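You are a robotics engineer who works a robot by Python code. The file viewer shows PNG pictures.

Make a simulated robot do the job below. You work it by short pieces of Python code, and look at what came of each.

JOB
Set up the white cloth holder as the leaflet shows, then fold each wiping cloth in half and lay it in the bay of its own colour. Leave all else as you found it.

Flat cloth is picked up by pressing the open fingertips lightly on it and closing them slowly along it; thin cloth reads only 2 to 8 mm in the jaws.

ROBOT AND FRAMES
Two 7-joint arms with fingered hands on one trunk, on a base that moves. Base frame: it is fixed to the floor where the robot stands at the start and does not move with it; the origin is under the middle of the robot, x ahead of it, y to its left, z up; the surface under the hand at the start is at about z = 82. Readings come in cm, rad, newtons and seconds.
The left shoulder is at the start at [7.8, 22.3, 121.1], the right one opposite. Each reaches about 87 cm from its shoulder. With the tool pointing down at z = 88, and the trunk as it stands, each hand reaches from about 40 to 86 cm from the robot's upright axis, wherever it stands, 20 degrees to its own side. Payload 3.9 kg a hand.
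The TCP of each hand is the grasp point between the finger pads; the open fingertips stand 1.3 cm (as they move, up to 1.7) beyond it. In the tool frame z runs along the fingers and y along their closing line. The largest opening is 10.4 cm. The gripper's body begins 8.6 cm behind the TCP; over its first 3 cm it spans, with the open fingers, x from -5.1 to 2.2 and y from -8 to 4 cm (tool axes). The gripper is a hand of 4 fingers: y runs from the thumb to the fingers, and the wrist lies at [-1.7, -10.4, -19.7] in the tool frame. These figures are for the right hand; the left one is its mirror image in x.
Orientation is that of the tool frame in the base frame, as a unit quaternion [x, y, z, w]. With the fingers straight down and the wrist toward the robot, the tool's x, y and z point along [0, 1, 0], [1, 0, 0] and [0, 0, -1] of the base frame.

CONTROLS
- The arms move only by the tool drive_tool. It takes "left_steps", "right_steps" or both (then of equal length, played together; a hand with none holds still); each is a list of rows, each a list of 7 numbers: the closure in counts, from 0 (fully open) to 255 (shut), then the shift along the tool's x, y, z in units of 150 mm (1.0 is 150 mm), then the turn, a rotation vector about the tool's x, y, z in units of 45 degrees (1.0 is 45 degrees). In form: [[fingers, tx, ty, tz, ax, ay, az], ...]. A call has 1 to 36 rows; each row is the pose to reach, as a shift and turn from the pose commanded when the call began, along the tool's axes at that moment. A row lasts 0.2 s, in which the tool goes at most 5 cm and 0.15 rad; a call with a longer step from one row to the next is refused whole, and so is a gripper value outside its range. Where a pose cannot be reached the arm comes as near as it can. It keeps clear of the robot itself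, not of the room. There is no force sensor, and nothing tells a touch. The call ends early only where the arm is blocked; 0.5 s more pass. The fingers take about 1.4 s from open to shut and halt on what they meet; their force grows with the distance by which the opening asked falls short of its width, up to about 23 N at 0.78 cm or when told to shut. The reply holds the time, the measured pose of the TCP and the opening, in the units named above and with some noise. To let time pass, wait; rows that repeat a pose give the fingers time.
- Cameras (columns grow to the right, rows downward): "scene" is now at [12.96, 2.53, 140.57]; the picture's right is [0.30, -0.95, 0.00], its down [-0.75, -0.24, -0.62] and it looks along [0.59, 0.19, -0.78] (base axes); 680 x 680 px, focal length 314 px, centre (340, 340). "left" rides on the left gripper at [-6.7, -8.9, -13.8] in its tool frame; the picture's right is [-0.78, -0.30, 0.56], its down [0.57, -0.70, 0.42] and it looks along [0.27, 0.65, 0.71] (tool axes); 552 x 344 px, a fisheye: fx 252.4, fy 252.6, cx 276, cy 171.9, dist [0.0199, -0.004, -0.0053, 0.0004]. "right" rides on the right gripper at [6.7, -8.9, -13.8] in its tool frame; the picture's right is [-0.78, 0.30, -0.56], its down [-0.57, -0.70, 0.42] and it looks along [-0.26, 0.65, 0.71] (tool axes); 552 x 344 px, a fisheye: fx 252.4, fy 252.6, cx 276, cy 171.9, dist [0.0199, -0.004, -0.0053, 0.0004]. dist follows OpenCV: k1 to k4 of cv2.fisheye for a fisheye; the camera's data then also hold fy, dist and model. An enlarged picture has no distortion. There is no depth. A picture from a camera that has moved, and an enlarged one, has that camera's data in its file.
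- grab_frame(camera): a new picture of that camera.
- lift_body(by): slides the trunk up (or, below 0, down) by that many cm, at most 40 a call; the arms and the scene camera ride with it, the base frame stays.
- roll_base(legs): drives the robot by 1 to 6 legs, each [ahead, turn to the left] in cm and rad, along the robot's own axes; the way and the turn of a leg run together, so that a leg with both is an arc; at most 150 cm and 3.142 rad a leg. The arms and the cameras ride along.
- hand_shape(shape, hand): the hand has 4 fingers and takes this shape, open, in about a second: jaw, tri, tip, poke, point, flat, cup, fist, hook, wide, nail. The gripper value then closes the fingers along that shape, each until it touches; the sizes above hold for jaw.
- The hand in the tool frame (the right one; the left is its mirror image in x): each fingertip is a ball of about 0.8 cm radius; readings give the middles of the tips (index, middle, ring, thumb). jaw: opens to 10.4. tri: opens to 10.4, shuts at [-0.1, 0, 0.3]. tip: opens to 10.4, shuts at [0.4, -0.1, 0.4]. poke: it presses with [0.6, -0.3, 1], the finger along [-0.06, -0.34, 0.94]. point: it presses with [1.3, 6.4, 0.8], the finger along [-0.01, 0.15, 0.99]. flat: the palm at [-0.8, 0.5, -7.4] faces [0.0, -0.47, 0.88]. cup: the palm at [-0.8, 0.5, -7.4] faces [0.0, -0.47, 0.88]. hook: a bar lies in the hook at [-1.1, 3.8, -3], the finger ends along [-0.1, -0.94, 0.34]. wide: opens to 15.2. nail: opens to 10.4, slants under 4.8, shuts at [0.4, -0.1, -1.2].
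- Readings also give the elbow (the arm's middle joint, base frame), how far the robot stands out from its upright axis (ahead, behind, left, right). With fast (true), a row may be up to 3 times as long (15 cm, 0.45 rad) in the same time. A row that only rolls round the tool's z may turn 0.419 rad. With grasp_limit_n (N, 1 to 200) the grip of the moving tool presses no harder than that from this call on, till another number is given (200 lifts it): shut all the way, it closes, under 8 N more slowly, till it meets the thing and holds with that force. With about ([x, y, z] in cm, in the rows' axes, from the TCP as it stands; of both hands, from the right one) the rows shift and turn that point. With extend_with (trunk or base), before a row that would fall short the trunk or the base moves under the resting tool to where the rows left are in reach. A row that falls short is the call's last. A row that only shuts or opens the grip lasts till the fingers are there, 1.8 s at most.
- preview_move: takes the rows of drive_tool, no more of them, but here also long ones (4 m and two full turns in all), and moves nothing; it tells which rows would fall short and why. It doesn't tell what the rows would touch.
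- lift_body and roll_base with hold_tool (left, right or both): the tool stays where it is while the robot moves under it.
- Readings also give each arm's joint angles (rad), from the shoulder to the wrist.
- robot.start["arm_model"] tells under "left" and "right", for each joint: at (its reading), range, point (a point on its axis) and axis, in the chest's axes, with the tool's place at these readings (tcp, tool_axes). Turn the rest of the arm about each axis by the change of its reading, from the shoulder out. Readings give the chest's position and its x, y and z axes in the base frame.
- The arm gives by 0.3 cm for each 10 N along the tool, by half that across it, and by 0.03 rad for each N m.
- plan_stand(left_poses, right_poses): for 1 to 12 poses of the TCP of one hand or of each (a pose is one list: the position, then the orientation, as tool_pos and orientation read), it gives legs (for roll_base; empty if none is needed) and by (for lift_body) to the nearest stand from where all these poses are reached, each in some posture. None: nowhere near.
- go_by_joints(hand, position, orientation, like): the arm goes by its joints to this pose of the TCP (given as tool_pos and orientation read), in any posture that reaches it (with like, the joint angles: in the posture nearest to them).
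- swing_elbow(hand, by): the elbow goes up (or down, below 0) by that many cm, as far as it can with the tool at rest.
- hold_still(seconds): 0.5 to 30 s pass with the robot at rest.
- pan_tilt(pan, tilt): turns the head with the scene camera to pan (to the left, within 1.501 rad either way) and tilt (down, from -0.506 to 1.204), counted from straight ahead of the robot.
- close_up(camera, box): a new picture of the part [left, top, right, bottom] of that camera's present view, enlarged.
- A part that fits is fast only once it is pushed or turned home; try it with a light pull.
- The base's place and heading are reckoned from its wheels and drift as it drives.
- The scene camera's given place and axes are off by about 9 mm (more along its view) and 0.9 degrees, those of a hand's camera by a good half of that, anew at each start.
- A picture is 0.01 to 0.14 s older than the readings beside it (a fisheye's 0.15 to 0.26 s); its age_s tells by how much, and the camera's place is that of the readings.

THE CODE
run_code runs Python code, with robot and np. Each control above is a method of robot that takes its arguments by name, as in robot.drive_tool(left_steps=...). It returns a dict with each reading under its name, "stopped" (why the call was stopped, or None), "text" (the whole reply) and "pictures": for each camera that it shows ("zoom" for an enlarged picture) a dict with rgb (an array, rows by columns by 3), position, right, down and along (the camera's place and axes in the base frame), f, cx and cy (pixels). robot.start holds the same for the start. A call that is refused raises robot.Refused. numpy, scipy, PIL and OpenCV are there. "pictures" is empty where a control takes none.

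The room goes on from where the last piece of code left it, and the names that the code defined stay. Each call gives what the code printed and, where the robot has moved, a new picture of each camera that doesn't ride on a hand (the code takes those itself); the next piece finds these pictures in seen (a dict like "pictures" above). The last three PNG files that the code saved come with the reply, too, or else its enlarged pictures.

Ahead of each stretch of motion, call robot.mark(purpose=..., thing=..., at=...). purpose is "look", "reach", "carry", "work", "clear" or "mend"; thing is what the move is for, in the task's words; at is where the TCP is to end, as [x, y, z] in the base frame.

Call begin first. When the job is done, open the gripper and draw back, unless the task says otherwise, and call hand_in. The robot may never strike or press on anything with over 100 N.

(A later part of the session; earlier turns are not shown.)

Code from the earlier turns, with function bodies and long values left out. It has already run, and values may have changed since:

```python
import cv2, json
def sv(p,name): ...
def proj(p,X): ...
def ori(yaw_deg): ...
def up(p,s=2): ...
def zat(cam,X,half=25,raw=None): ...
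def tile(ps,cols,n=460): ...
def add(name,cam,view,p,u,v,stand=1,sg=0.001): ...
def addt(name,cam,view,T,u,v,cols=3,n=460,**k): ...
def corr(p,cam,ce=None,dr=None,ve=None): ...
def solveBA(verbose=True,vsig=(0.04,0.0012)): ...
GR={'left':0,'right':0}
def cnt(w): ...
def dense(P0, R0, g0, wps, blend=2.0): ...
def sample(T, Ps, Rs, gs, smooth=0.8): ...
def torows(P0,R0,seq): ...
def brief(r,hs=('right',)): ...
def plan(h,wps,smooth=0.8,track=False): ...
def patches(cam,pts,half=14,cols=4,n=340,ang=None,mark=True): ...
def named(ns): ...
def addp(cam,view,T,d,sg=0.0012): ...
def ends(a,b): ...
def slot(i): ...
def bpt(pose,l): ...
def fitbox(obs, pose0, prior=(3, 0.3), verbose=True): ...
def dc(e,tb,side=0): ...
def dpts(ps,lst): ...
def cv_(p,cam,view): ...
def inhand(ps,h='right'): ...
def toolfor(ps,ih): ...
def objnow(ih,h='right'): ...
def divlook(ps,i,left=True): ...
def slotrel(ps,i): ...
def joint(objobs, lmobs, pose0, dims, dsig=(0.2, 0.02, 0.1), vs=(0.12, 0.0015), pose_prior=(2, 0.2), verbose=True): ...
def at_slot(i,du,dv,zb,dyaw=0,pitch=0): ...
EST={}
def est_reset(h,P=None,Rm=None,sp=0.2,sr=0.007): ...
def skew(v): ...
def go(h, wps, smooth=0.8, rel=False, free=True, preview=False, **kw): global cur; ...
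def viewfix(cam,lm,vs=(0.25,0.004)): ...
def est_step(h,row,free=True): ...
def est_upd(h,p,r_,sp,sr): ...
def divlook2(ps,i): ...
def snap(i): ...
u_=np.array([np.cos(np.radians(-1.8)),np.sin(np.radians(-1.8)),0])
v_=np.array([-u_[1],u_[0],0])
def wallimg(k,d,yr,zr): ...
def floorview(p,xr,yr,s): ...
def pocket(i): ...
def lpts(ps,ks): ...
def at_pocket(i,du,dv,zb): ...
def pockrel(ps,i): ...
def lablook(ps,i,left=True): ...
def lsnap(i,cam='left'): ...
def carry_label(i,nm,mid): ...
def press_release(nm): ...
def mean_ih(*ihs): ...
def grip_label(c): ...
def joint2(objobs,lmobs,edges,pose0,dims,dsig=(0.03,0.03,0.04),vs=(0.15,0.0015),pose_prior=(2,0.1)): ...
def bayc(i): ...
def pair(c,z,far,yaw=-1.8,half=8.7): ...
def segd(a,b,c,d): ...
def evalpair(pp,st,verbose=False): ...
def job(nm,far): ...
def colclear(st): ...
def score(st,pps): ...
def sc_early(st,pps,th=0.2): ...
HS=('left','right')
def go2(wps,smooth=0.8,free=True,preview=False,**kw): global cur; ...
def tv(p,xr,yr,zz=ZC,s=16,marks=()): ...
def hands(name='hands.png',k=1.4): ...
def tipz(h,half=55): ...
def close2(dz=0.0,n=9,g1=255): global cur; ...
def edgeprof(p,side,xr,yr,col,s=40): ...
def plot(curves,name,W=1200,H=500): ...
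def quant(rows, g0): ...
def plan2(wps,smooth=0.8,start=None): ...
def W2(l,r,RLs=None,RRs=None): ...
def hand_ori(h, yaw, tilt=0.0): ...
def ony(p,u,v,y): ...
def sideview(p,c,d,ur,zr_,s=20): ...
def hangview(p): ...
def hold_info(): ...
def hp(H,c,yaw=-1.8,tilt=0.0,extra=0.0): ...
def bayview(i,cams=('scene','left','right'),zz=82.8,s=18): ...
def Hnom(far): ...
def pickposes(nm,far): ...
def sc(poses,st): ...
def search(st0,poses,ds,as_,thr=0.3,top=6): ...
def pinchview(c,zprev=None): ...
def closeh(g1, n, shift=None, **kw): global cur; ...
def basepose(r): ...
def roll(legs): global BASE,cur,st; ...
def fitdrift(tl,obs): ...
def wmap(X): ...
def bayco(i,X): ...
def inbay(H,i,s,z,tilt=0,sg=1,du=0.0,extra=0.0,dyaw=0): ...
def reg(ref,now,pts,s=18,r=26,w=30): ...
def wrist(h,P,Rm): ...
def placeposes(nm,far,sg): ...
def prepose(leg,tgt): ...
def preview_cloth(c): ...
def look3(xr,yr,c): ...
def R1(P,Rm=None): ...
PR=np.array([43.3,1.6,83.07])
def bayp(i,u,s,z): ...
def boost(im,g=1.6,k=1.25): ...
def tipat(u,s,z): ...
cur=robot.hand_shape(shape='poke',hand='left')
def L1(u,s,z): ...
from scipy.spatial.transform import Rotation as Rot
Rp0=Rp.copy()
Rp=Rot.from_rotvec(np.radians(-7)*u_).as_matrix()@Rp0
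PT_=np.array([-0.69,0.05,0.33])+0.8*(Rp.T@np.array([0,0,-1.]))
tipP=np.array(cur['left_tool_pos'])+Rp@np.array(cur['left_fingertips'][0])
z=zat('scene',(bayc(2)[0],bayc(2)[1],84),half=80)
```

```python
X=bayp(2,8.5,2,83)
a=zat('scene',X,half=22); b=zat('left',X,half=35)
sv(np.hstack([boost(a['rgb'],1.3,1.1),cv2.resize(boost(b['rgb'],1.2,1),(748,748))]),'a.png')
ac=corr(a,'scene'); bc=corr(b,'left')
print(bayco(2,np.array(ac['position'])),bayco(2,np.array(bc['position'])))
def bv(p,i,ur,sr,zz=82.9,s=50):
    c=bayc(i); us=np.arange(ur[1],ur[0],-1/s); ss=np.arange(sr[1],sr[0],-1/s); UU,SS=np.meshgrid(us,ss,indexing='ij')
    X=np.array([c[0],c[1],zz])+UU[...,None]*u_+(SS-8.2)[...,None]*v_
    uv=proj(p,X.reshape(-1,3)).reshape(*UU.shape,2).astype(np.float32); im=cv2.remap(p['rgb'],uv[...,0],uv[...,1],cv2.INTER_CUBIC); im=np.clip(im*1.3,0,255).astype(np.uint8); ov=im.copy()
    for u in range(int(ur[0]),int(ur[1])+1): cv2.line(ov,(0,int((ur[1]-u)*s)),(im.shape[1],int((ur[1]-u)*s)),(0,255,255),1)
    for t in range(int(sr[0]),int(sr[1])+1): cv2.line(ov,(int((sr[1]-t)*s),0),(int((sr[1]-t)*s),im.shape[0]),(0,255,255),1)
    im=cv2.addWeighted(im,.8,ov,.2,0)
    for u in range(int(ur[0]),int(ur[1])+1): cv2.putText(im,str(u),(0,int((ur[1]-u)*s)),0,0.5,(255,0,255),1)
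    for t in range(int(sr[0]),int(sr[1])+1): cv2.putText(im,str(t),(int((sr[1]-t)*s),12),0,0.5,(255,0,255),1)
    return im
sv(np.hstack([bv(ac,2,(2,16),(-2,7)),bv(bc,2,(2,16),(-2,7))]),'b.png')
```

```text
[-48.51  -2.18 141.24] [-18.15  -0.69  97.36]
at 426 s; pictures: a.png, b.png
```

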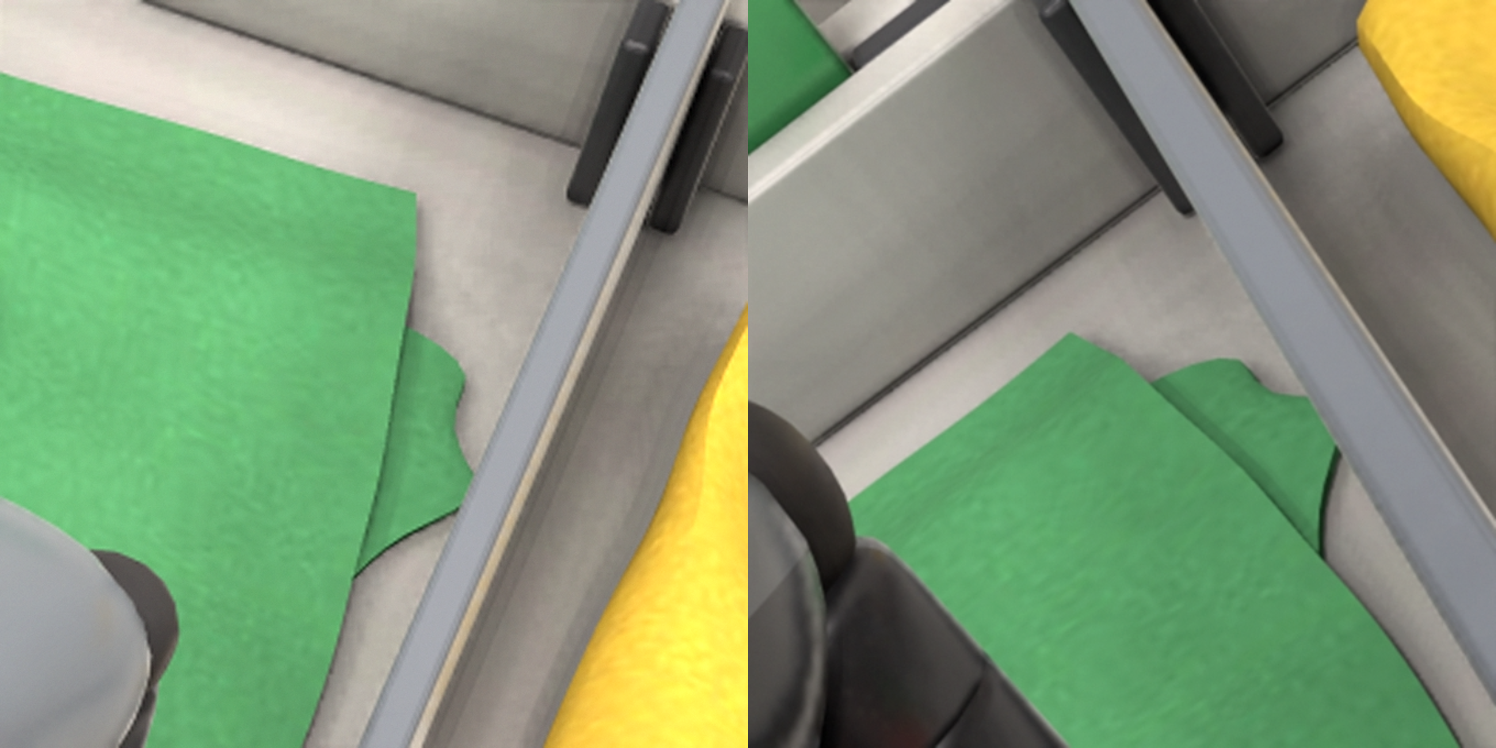

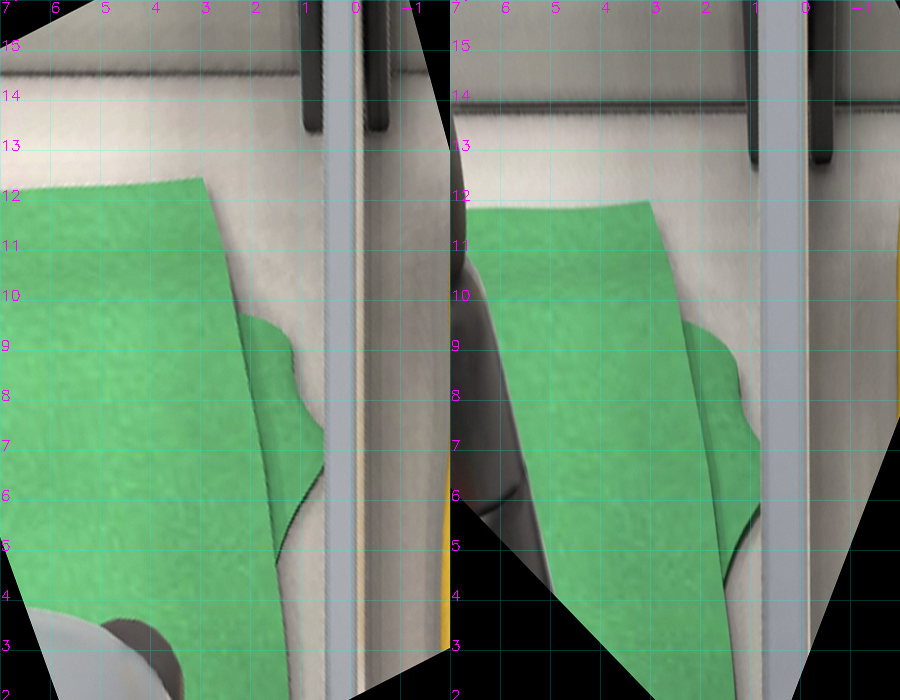

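```python
robot.mark(purpose='mend',thing='green cloth',at=list(cur['right_tool_pos']))
cur=robot.hand_shape(shape='poke',hand='right'); GR['right']=0
print(cur['right_fingertips'],cur['right_tool_pos'],cur['right_gripper_width'])
P=np.array(cur['right_tool_pos'])
a=zat('scene',P+np.array([0,0,4]),half=50); sv(boost(a['rgb'],1.5,1.2),'a.png')
ac=corr(a,'scene'); RR=Rot.from_quat(cur['right_orientation']).as_matrix()
im=boost(a['rgb'],1.5,1.0).copy()
for y in range(-6,7,2):
    for z in range(-10,3,2):
        q=proj(ac,(P+RR@np.array([0,y,z]))[None])[0]; cv2.circle(im,(int(q[0]),int(q[1])),2,(0,255,0),-1)
        if z==2 or y==6: cv2.putText(im,f'{y},{z}',(int(q[0])-25,int(q[1])),0,0.4,(255,255,0),1)
for t in cur['right_fingertips']:
    q=proj(ac,(P+RR@np.array(t))[None])[0]; cv2.circle(im,(int(q[0]),int(q[1])),4,(255,0,0),-1)
sv(im,'b.png')
PL=np.array(cur['left_tool_pos']); b=zat('right',PL+np.array([0,0,5]),half=45); sv(boost(b['rgb'],1.6,1.3),'c.png')
```

```text
[[0.58, -0.42, 0.21], [-1.13, -0.27, -4.15], [-3.02, -0.73, -5.13], [1.75, 0.27, -3.23]] [78.18, 22.06, 96.91] 0.0
at 428 s; pictures: scene, a.png, b.png, c.png
```

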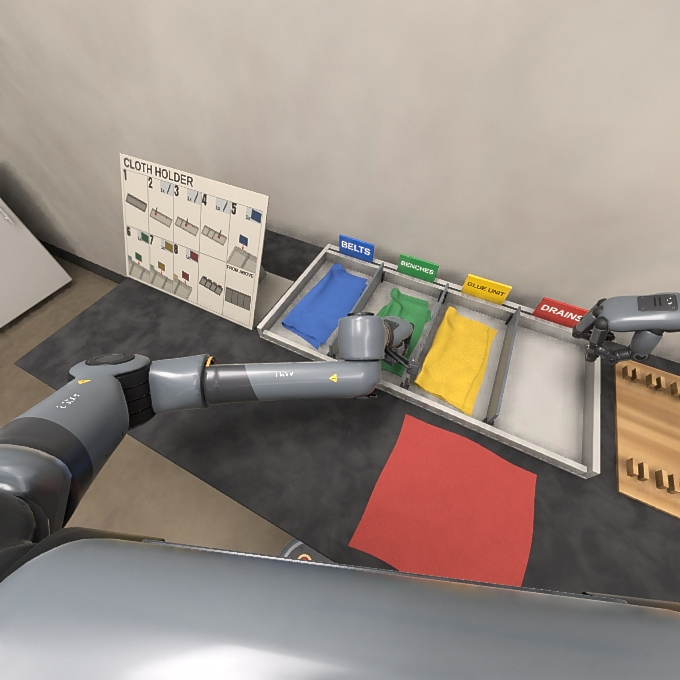

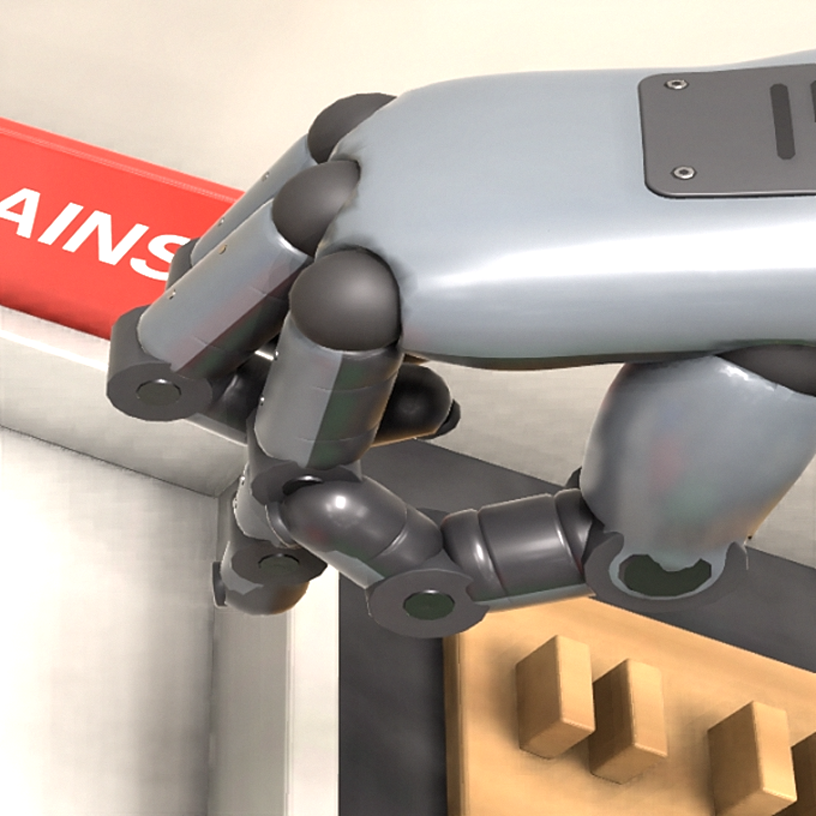

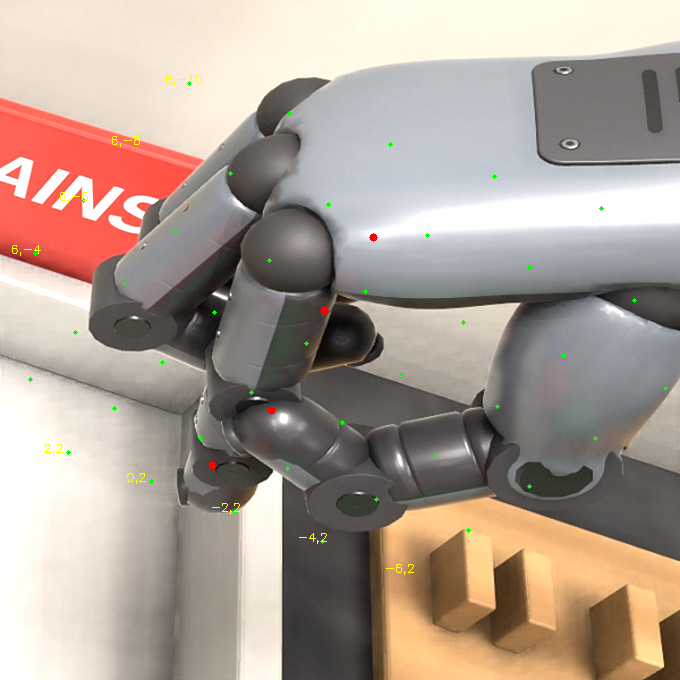

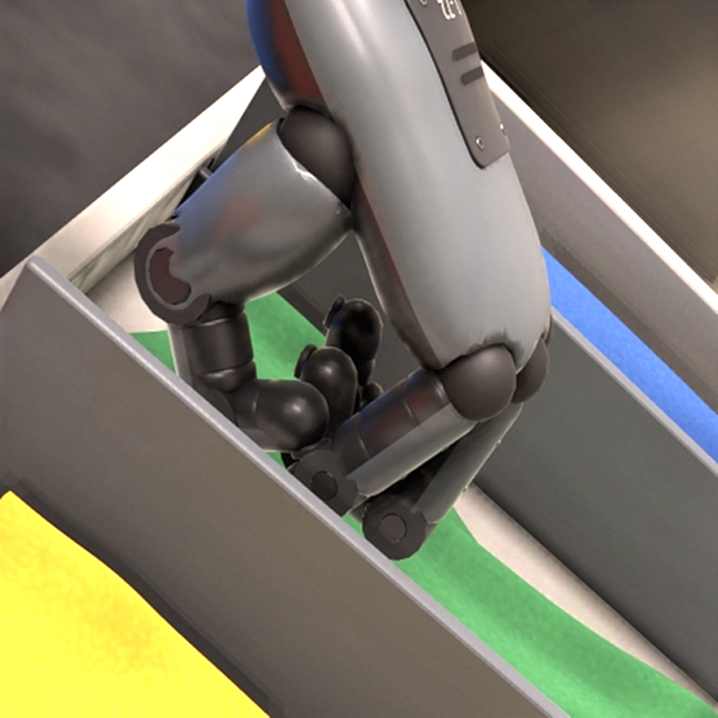

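```python
def pk(yaw,ls,lu): return Rot.from_rotvec(np.radians(-ls)*u_).as_matrix()@Rot.from_rotvec(np.radians(-lu)*v_).as_matrix()@ori(yaw-3.3)
def tp(h,i,u,s,z,R,tip=None):
    t=np.array(cur[h+'_fingertips'][0] if tip is None else tip)
    return (bayp(i,u,s,z+0.8)-R@t,R)
RLk=pk(0,15,5); RRk=pk(35,10,15)
print(RLk@[0,0,1],RRk@[0,0,1])
wps=[({'left':tp('left',2,-7.5,3.1,86,Rp),'right':(EST['right'][0]+np.array([-1,2,0.]),EST['right'][1])},None,2),
     ({'left':tp('left',2,3,2.5,91,RLk),'right':tp('right',2,-11,-12,94,pk(55,5,8))},None,4),
     ({'left':tp('left',2,7,1.7,87,RLk),'right':tp('right',2,-10.5,2.5,91,RRk)},None,4),
     ({'left':tp('left',2,7,1.5,84.5,RLk),'right':tp('right',2,-10.3,3.6,85,RRk)},None,2)]
seq=go2(wps,preview=True)
```

```text
[ 0.08 -0.26 -0.96] [ 0.25 -0.18 -0.95]
17 every row is in reach
left fingertips at the last pose, as now bent (base frame): [[87.3, 50.1, 85.4], [86.6, 53.2, 89.6], [86.3, 55.2, 89.8], [86.5, 51.4, 89.5]]
right fingertips at the last pose, as now bent (base frame): [[70.0, 52.8, 85.9], [69.9, 52.2, 90.5], [70.2, 50.6, 91.9], [69.1, 54.8, 88.9]]
at 428 s; pictures: scene
```

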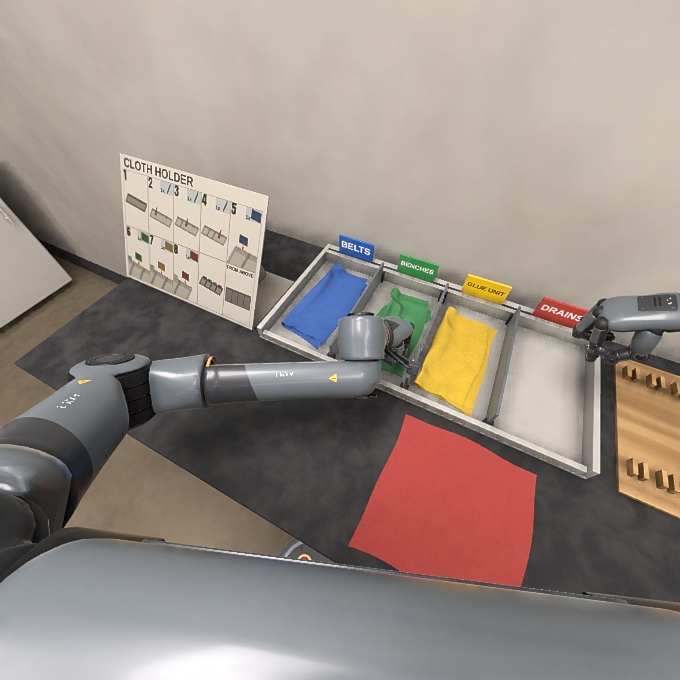

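```python
robot.mark(purpose='mend',thing='green cloth',at=list(wps[-1][0]['left'][0]))
go2(wps,smooth=0.6)
def tipco(h,i=2):
    R=Rot.from_quat(cur[h+'_orientation']).as_matrix(); return bayco(i,np.array(cur[h+'_tool_pos'])+R@np.array(cur[h+'_fingertips'][0]))
print(tipco('left'),tipco('right'))
a=zat('left',bayp(2,7,1.5,84),half=45); b=zat('right',bayp(2,-10.3,3.6,84),half=70)
sv(np.hstack([boost(a['rgb'],1.4,1.3),boost(b['rgb'],1.4,1.3)]),'a.png'); hands(k=1.7); sv(bayview(2),'bay.png')
```

```text
t 434.5 stopped None chest [20.45, 42.75, 120.81]
left [87.38 50.9  85.62] rpy [-14.8   -5.39  -1.84] w 0.0 elbow [49.51, 74.4, 120.46] q [1.562, 0.316, -2.051, 1.21, 0.717, -0.302, 1.838]
   tips [[-0.65, -0.1, 0.26], [1.09, -0.43, -4.53], [2.95, -0.74, -5.46], [-0.55, -0.31, -4.0]]
right [70.22 52.61 86.3 ] rpy [-16.69  -6.69  34.01] w 0.0 elbow [44.05, 18.79, 93.75] q [0.176, 0.365, -0.827, 2.032, -0.302, -1.415, 0.602]
   tips [[0.46, -0.98, -0.08], [-1.06, -0.31, -4.52], [-3.06, -0.73, -5.4], [1.72, -0.2, -3.43]]
["left joints allow a turn about the tool's z of: [0.873, -1.222]", "right joints allow a turn about the tool's z of: [1.222, -1.222]"]
    left meas-cmd [0.1  0.05 0.18] [ 0.12 -0.17  0.13]
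    right meas-cmd [-0.46  0.07  0.09] [0.01 0.02 0.01]
[ 6.94  1.61 85.53] [-11.22   3.28  86.13]
at 434 s; pictures: scene, a.png, hands.png, bay.png
```

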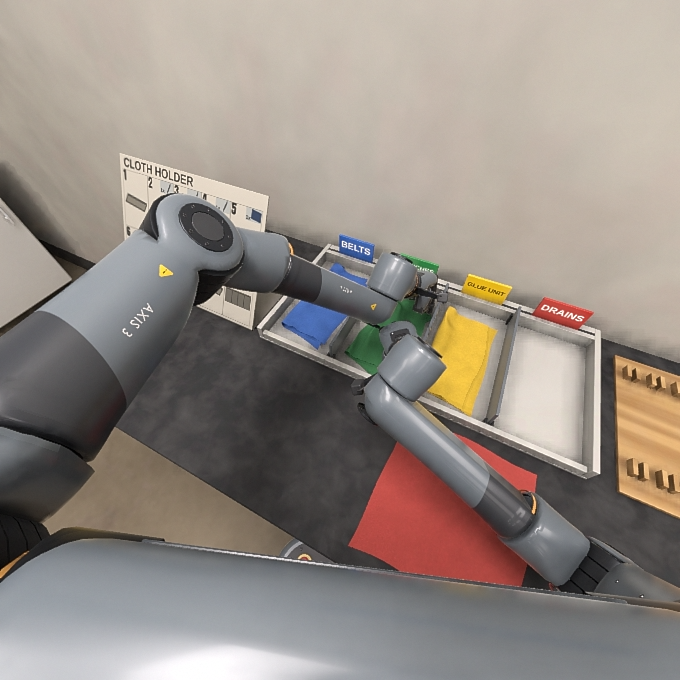

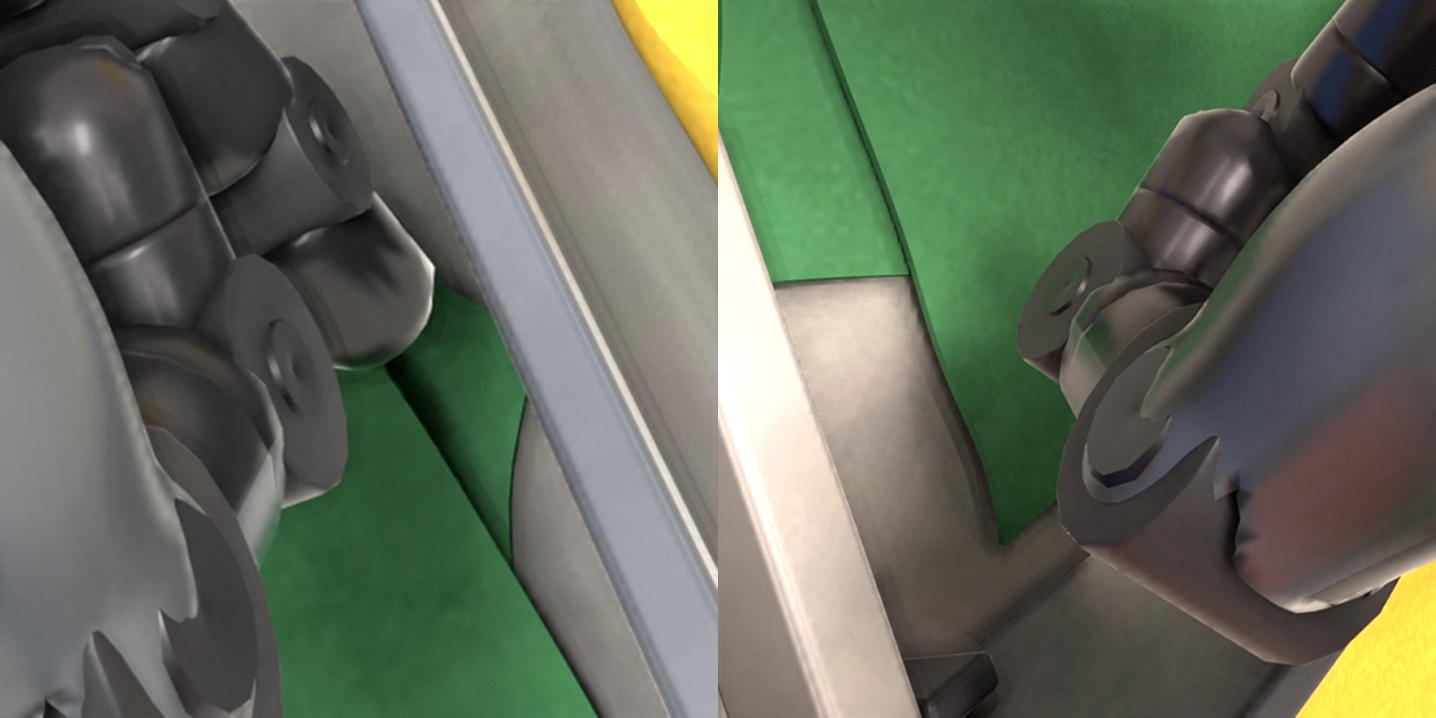

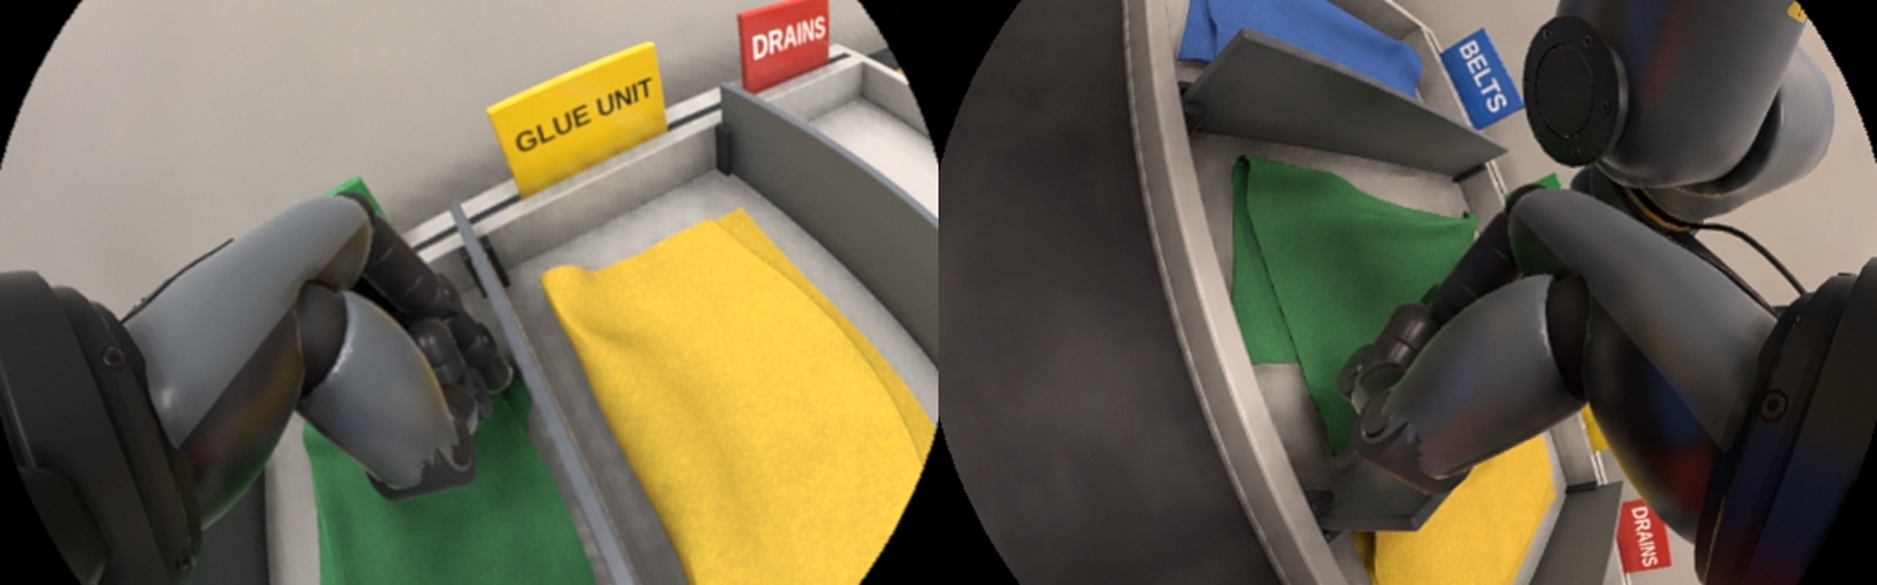

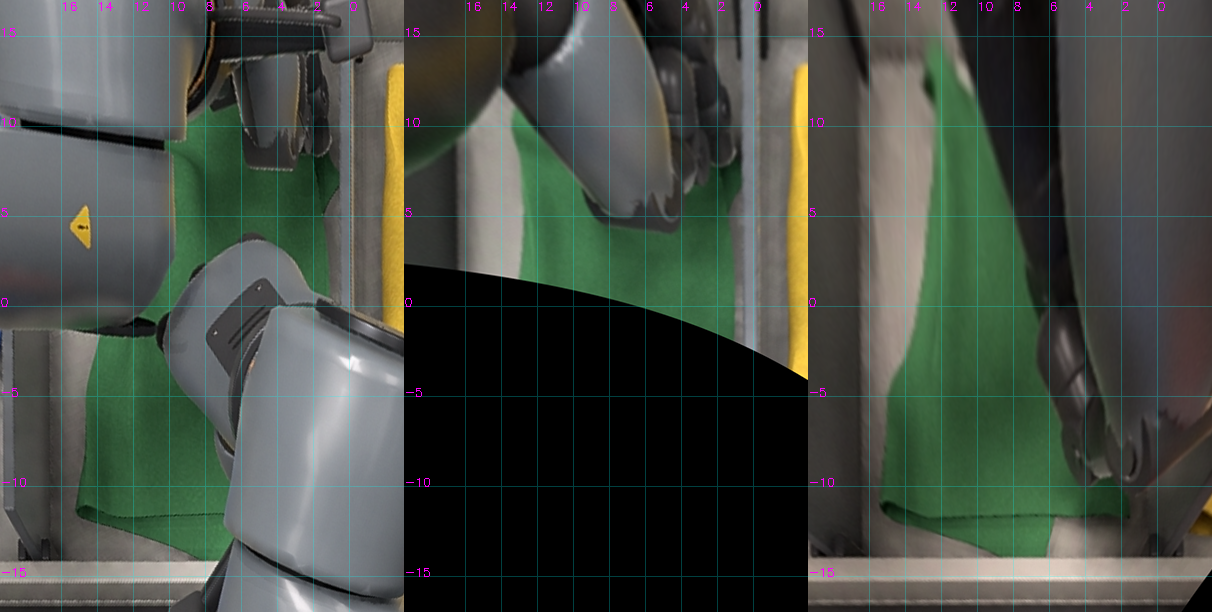

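```python
for h in HS: est_reset(h)
RR_=EST['right'][1]
rt=lambda z:tp('right',2,-9.8,3.3,z,RR_)
RLk2=pk(0,15,11)
wps=[({'left':tp('left',2,7.1,1.3,84,RLk),'right':rt(83.6)},None,1.2),
     ({'left':tp('left',2,7.2,1.25,82.6,RLk),'right':rt(82.6)},None,0.7),
     ({'left':tp('left',2,7.2,1.25,82.6,RLk),'right':rt(82.6)},None,0.7,1),
     ({'left':tp('left',2,10.0,1.45,82.6,RLk2),'right':rt(82.6)},None,0.55)]
robot.mark(purpose='mend',thing='green cloth',at=list(wps[-1][0]['left'][0]))
go2(wps,smooth=0.3,free=False)
print(tipco('left'),tipco('right'))
a=zat('left',bayp(2,9,1.5,84),half=50); b=zat('right',bayp(2,-11,7,84),half=90)
sv(np.hstack([boost(a['rgb'],1.4,1.3),boost(b['rgb'],1.4,1.3)]),'a.png'); hands(k=1.7); sv(bayview(2),'bay.png')
```

```text
t 437.3 stopped None chest [20.26, 42.64, 120.91]
left [90.15 50.56 83.58] rpy [-15.11 -10.73  -0.71] w 0.0 elbow [49.5, 72.97, 115.2] q [1.393, 0.23, -1.934, 0.991, 0.508, -0.3, 1.855]
   tips [[-0.7, -0.01, 0.27], [1.09, -0.43, -4.53], [2.95, -0.74, -5.46], [-0.58, -0.42, -4.03]]
right [71.75 52.43 83.83] rpy [-16.64  -6.79  34.02] w 0.0 elbow [44.35, 18.46, 94.07] q [0.173, 0.372, -0.817, 1.95, -0.298, -1.328, 0.623]
   tips [[0.65, -0.59, 0.08], [-1.06, -0.31, -4.52], [-3.06, -0.73, -5.4], [1.77, 0.08, -3.45]]
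["left joints allow a turn about the tool's z of: [0.698, 0.0]", "right joints allow a turn about the tool's z of: [1.222, -0.349]"]
    left meas-cmd [-0.25 -0.09  0.08] [-0.12  0.28 -0.33]
    right meas-cmd [ 0.11 -0.15  0.26] [ 0.1  -0.05  0.02]
[ 9.83  1.31 83.5 ] [-9.43  3.5  83.5 ]
at 437 s; pictures: scene, a.png, hands.png, bay.png
```

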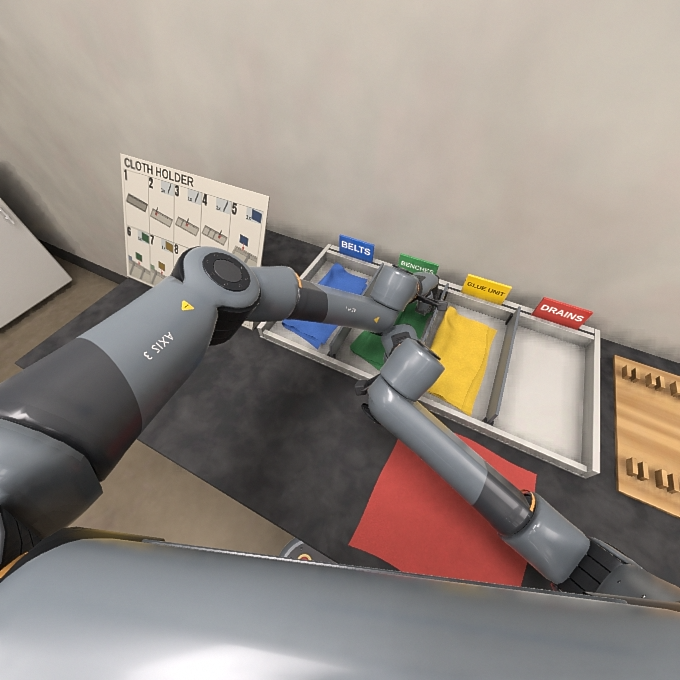

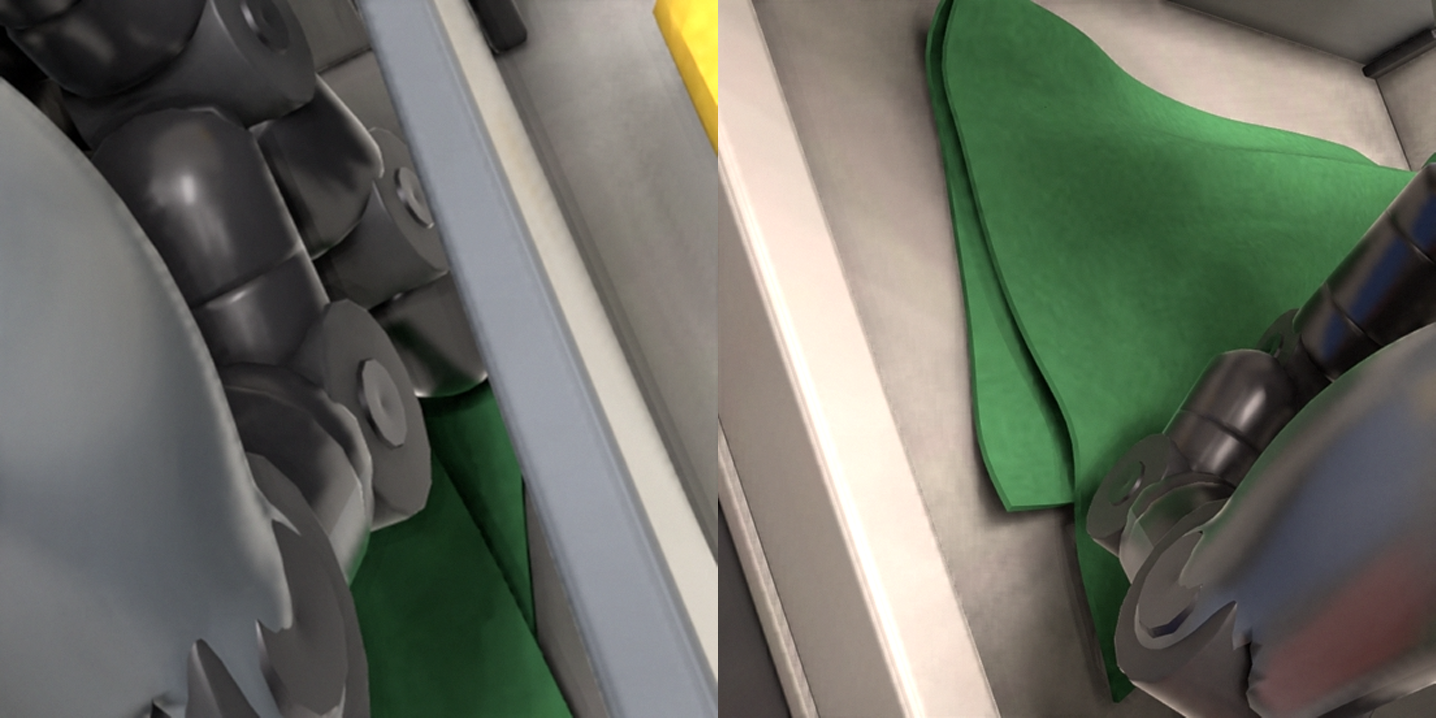

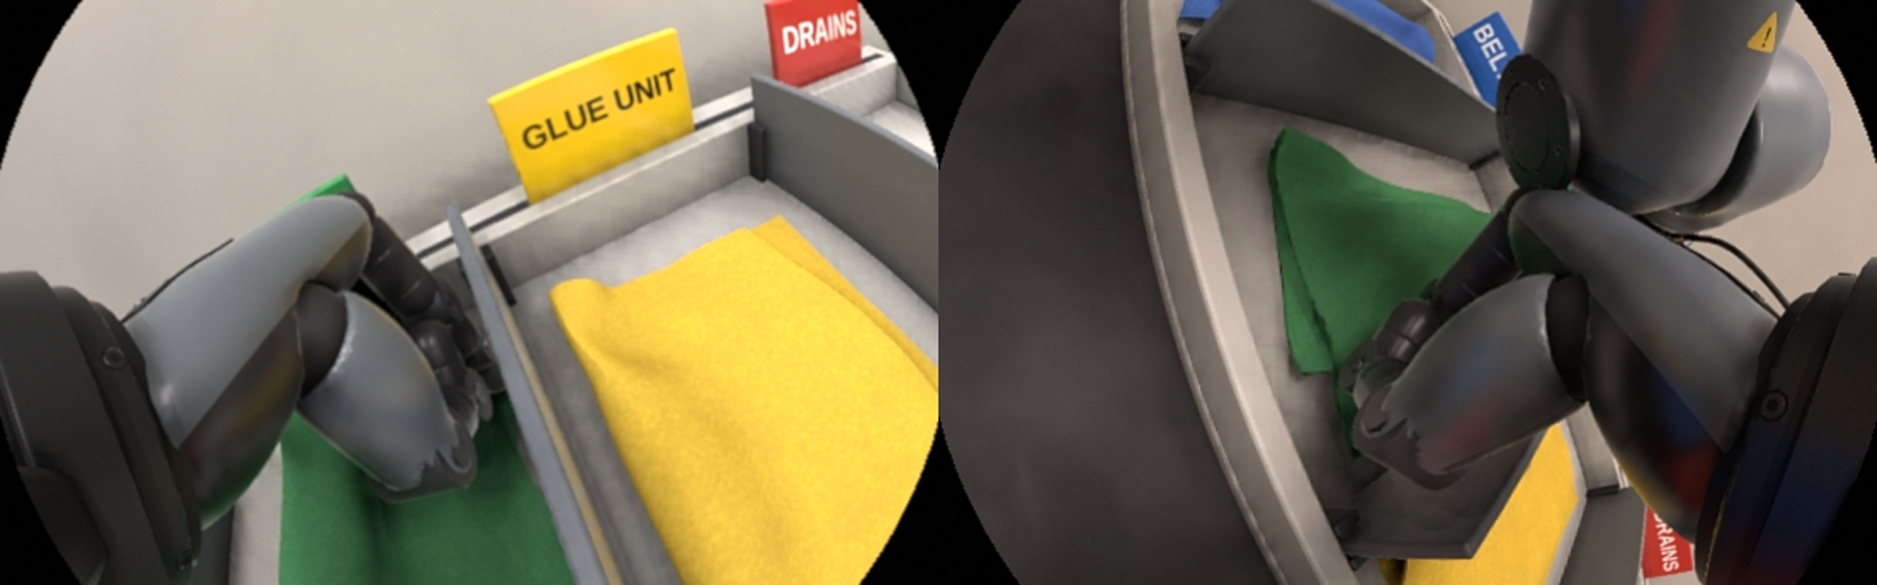

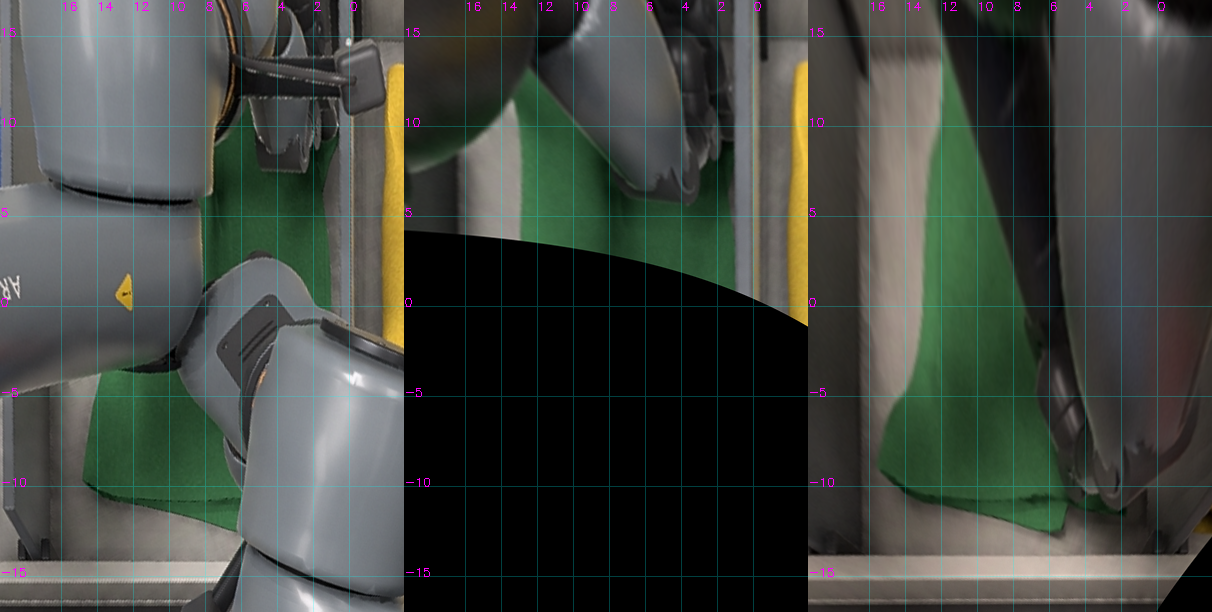

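```python
wps=[({'left':tp('left',2,12.4,2.0,82.55,pk(0,15,12))},None,0.5)]
robot.mark(purpose='mend',thing='green cloth',at=list(wps[-1][0]['left'][0]))
go2(wps,smooth=0.3,free=False)
print(tipco('left'),tipco('right'))
a=zat('left',bayp(2,11,1.5,84),half=50); b=zat('right',bayp(2,-11,7,84),half=90)
sv(np.hstack([boost(a['rgb'],1.4,1.3),boost(b['rgb'],1.4,1.3)]),'a.png'); hands(k=1.7); sv(bayview(2),'bay.png')
```

```text
t 439.1 stopped None chest [20.2, 42.91, 120.87]
left [92.5  51.09 83.51] rpy [-15.1  -12.23  -0.18] w 0.0 elbow [49.3, 70.62, 114.28] q [1.382, 0.136, -1.969, 0.806, 0.6, -0.222, 1.796]
   tips [[-0.7, -0.01, 0.27], [1.15, -0.53, -4.69], [2.95, -0.74, -5.46], [-0.58, -0.42, -4.03]]
right [71.86 52.72 84.03] rpy [-16.57  -7.65  34.15] w 0.0 elbow [44.35, 18.46, 94.07] q [0.173, 0.372, -0.817, 1.951, -0.307, -1.319, 0.628]
   tips [[0.72, 1.92, 0.84], [-1.06, -0.31, -4.52], [-3.06, -0.73, -5.4], [0.71, -0.34, -4.03]]
["left joints allow a turn about the tool's z of: [0.524, 0.0]", "right joints allow a turn about the tool's z of: [1.222, -0.524]"]
    left meas-cmd [-0.23 -0.08  0.08] [-0.08 -0.25 -0.07]
    right meas-cmd [0.22 0.14 0.46] [ 0.63 -0.73  0.15]
[12.18  1.91 83.43] [-7.15  5.2  83.28]
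at 441 s; pictures: scene, a.png, hands.png, bay.png
```

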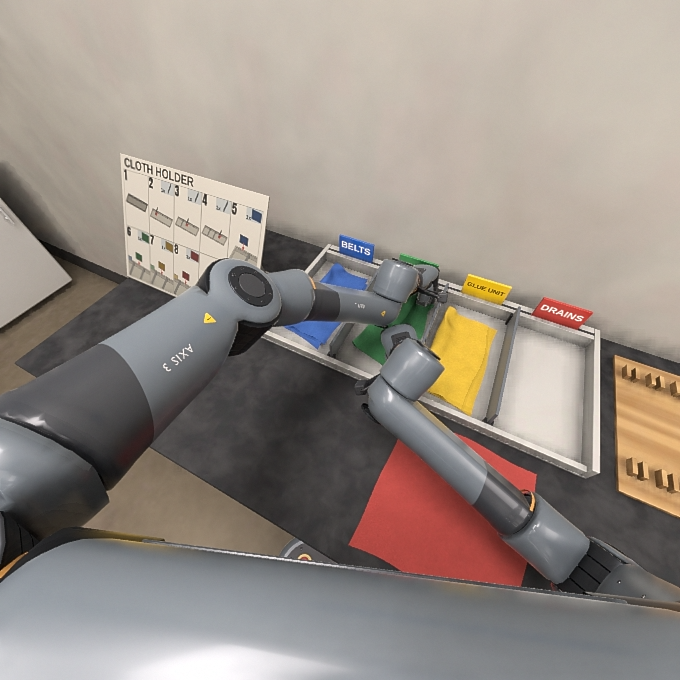

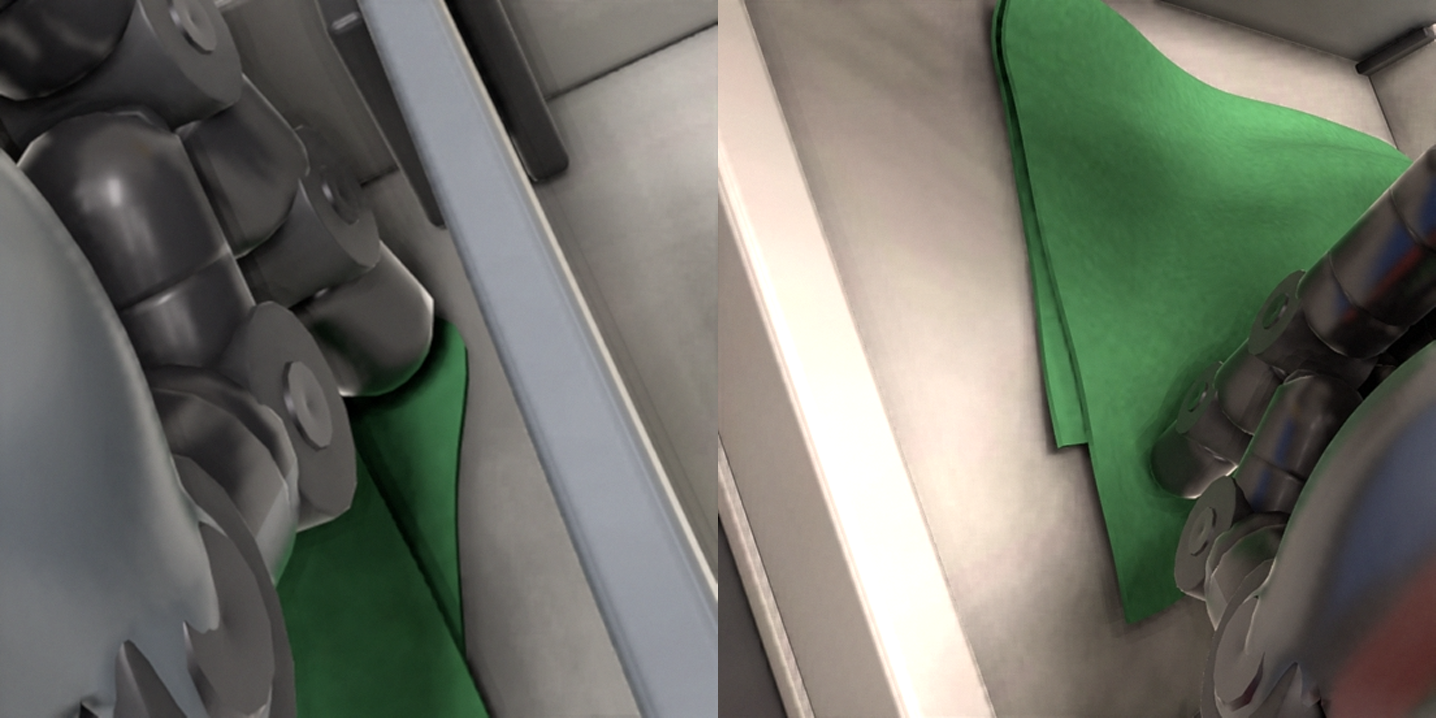

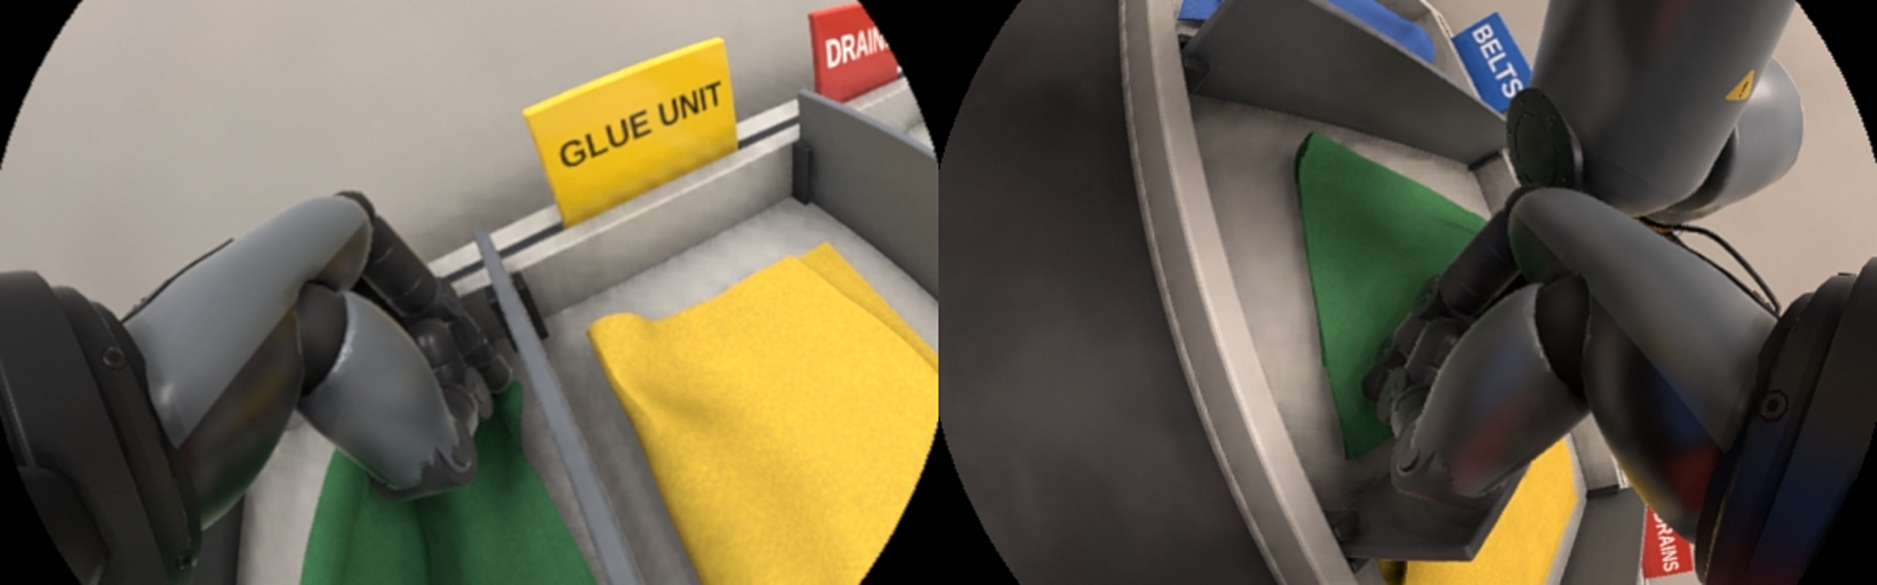

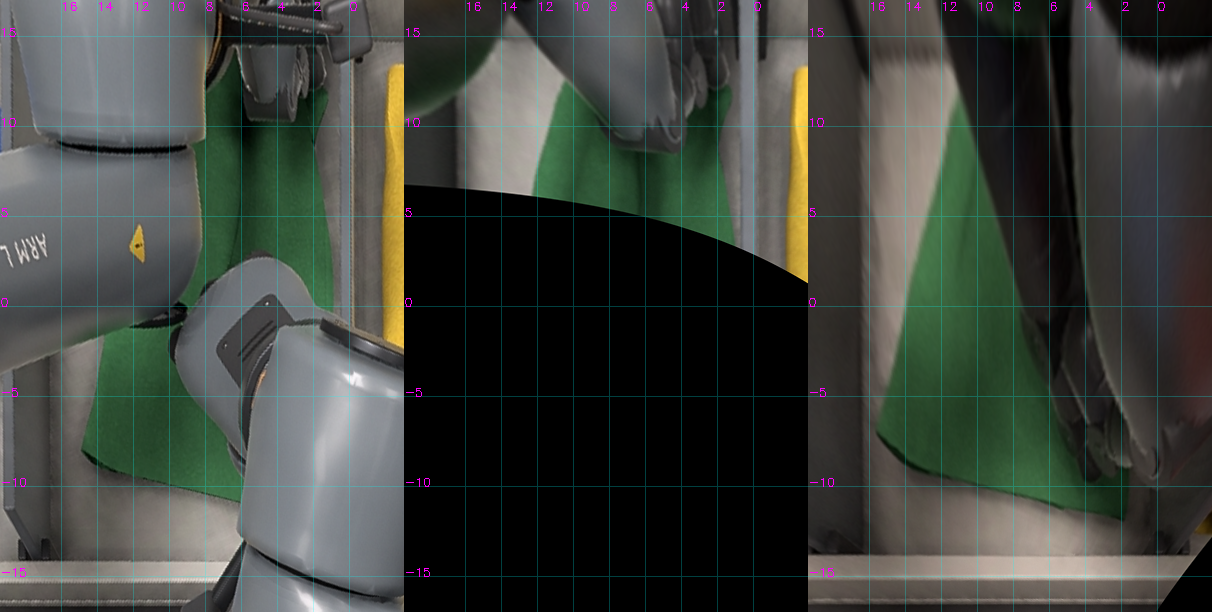

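```python
PL,RL_=EST['left']; PR,RR_=EST['right']
up=np.array([0,0,1.])
wps=[({'left':(PL+2.5*up+0.3*v_-0.2*u_,RL_),'right':(PR+2.8*up,RR_)},None,1.2),
     ({'left':(PL+9*up+3*v_-2*u_,RL_),'right':(PR+10*up-2*u_,RR_)},None,3),
     ({'left':tp('left',2,3,23,96,pk(-15,5,8)),'right':tp('right',2,-10,-15,97,pk(50,3,8))},None,4)]
robot.mark(purpose='clear',thing='green cloth',at=list(wps[-1][0]['left'][0]))
go2(wps,smooth=0.6)
z=zat('scene',(bayc(2)[0],bayc(2)[1],84),half=80); sv(z,'z.png'); hands(k=1.7); sv(bayview(2),'bay.png')
```

```text
Traceback (most recent call last):
  File "code185", line 1, in <module>
    PL,RL_=EST['left']; PR,RR_=EST['right']
    ^^^^^^
ValueError: too many values to unpack (expected 2)
at 441 s; pictures: none, as the robot has not moved
```

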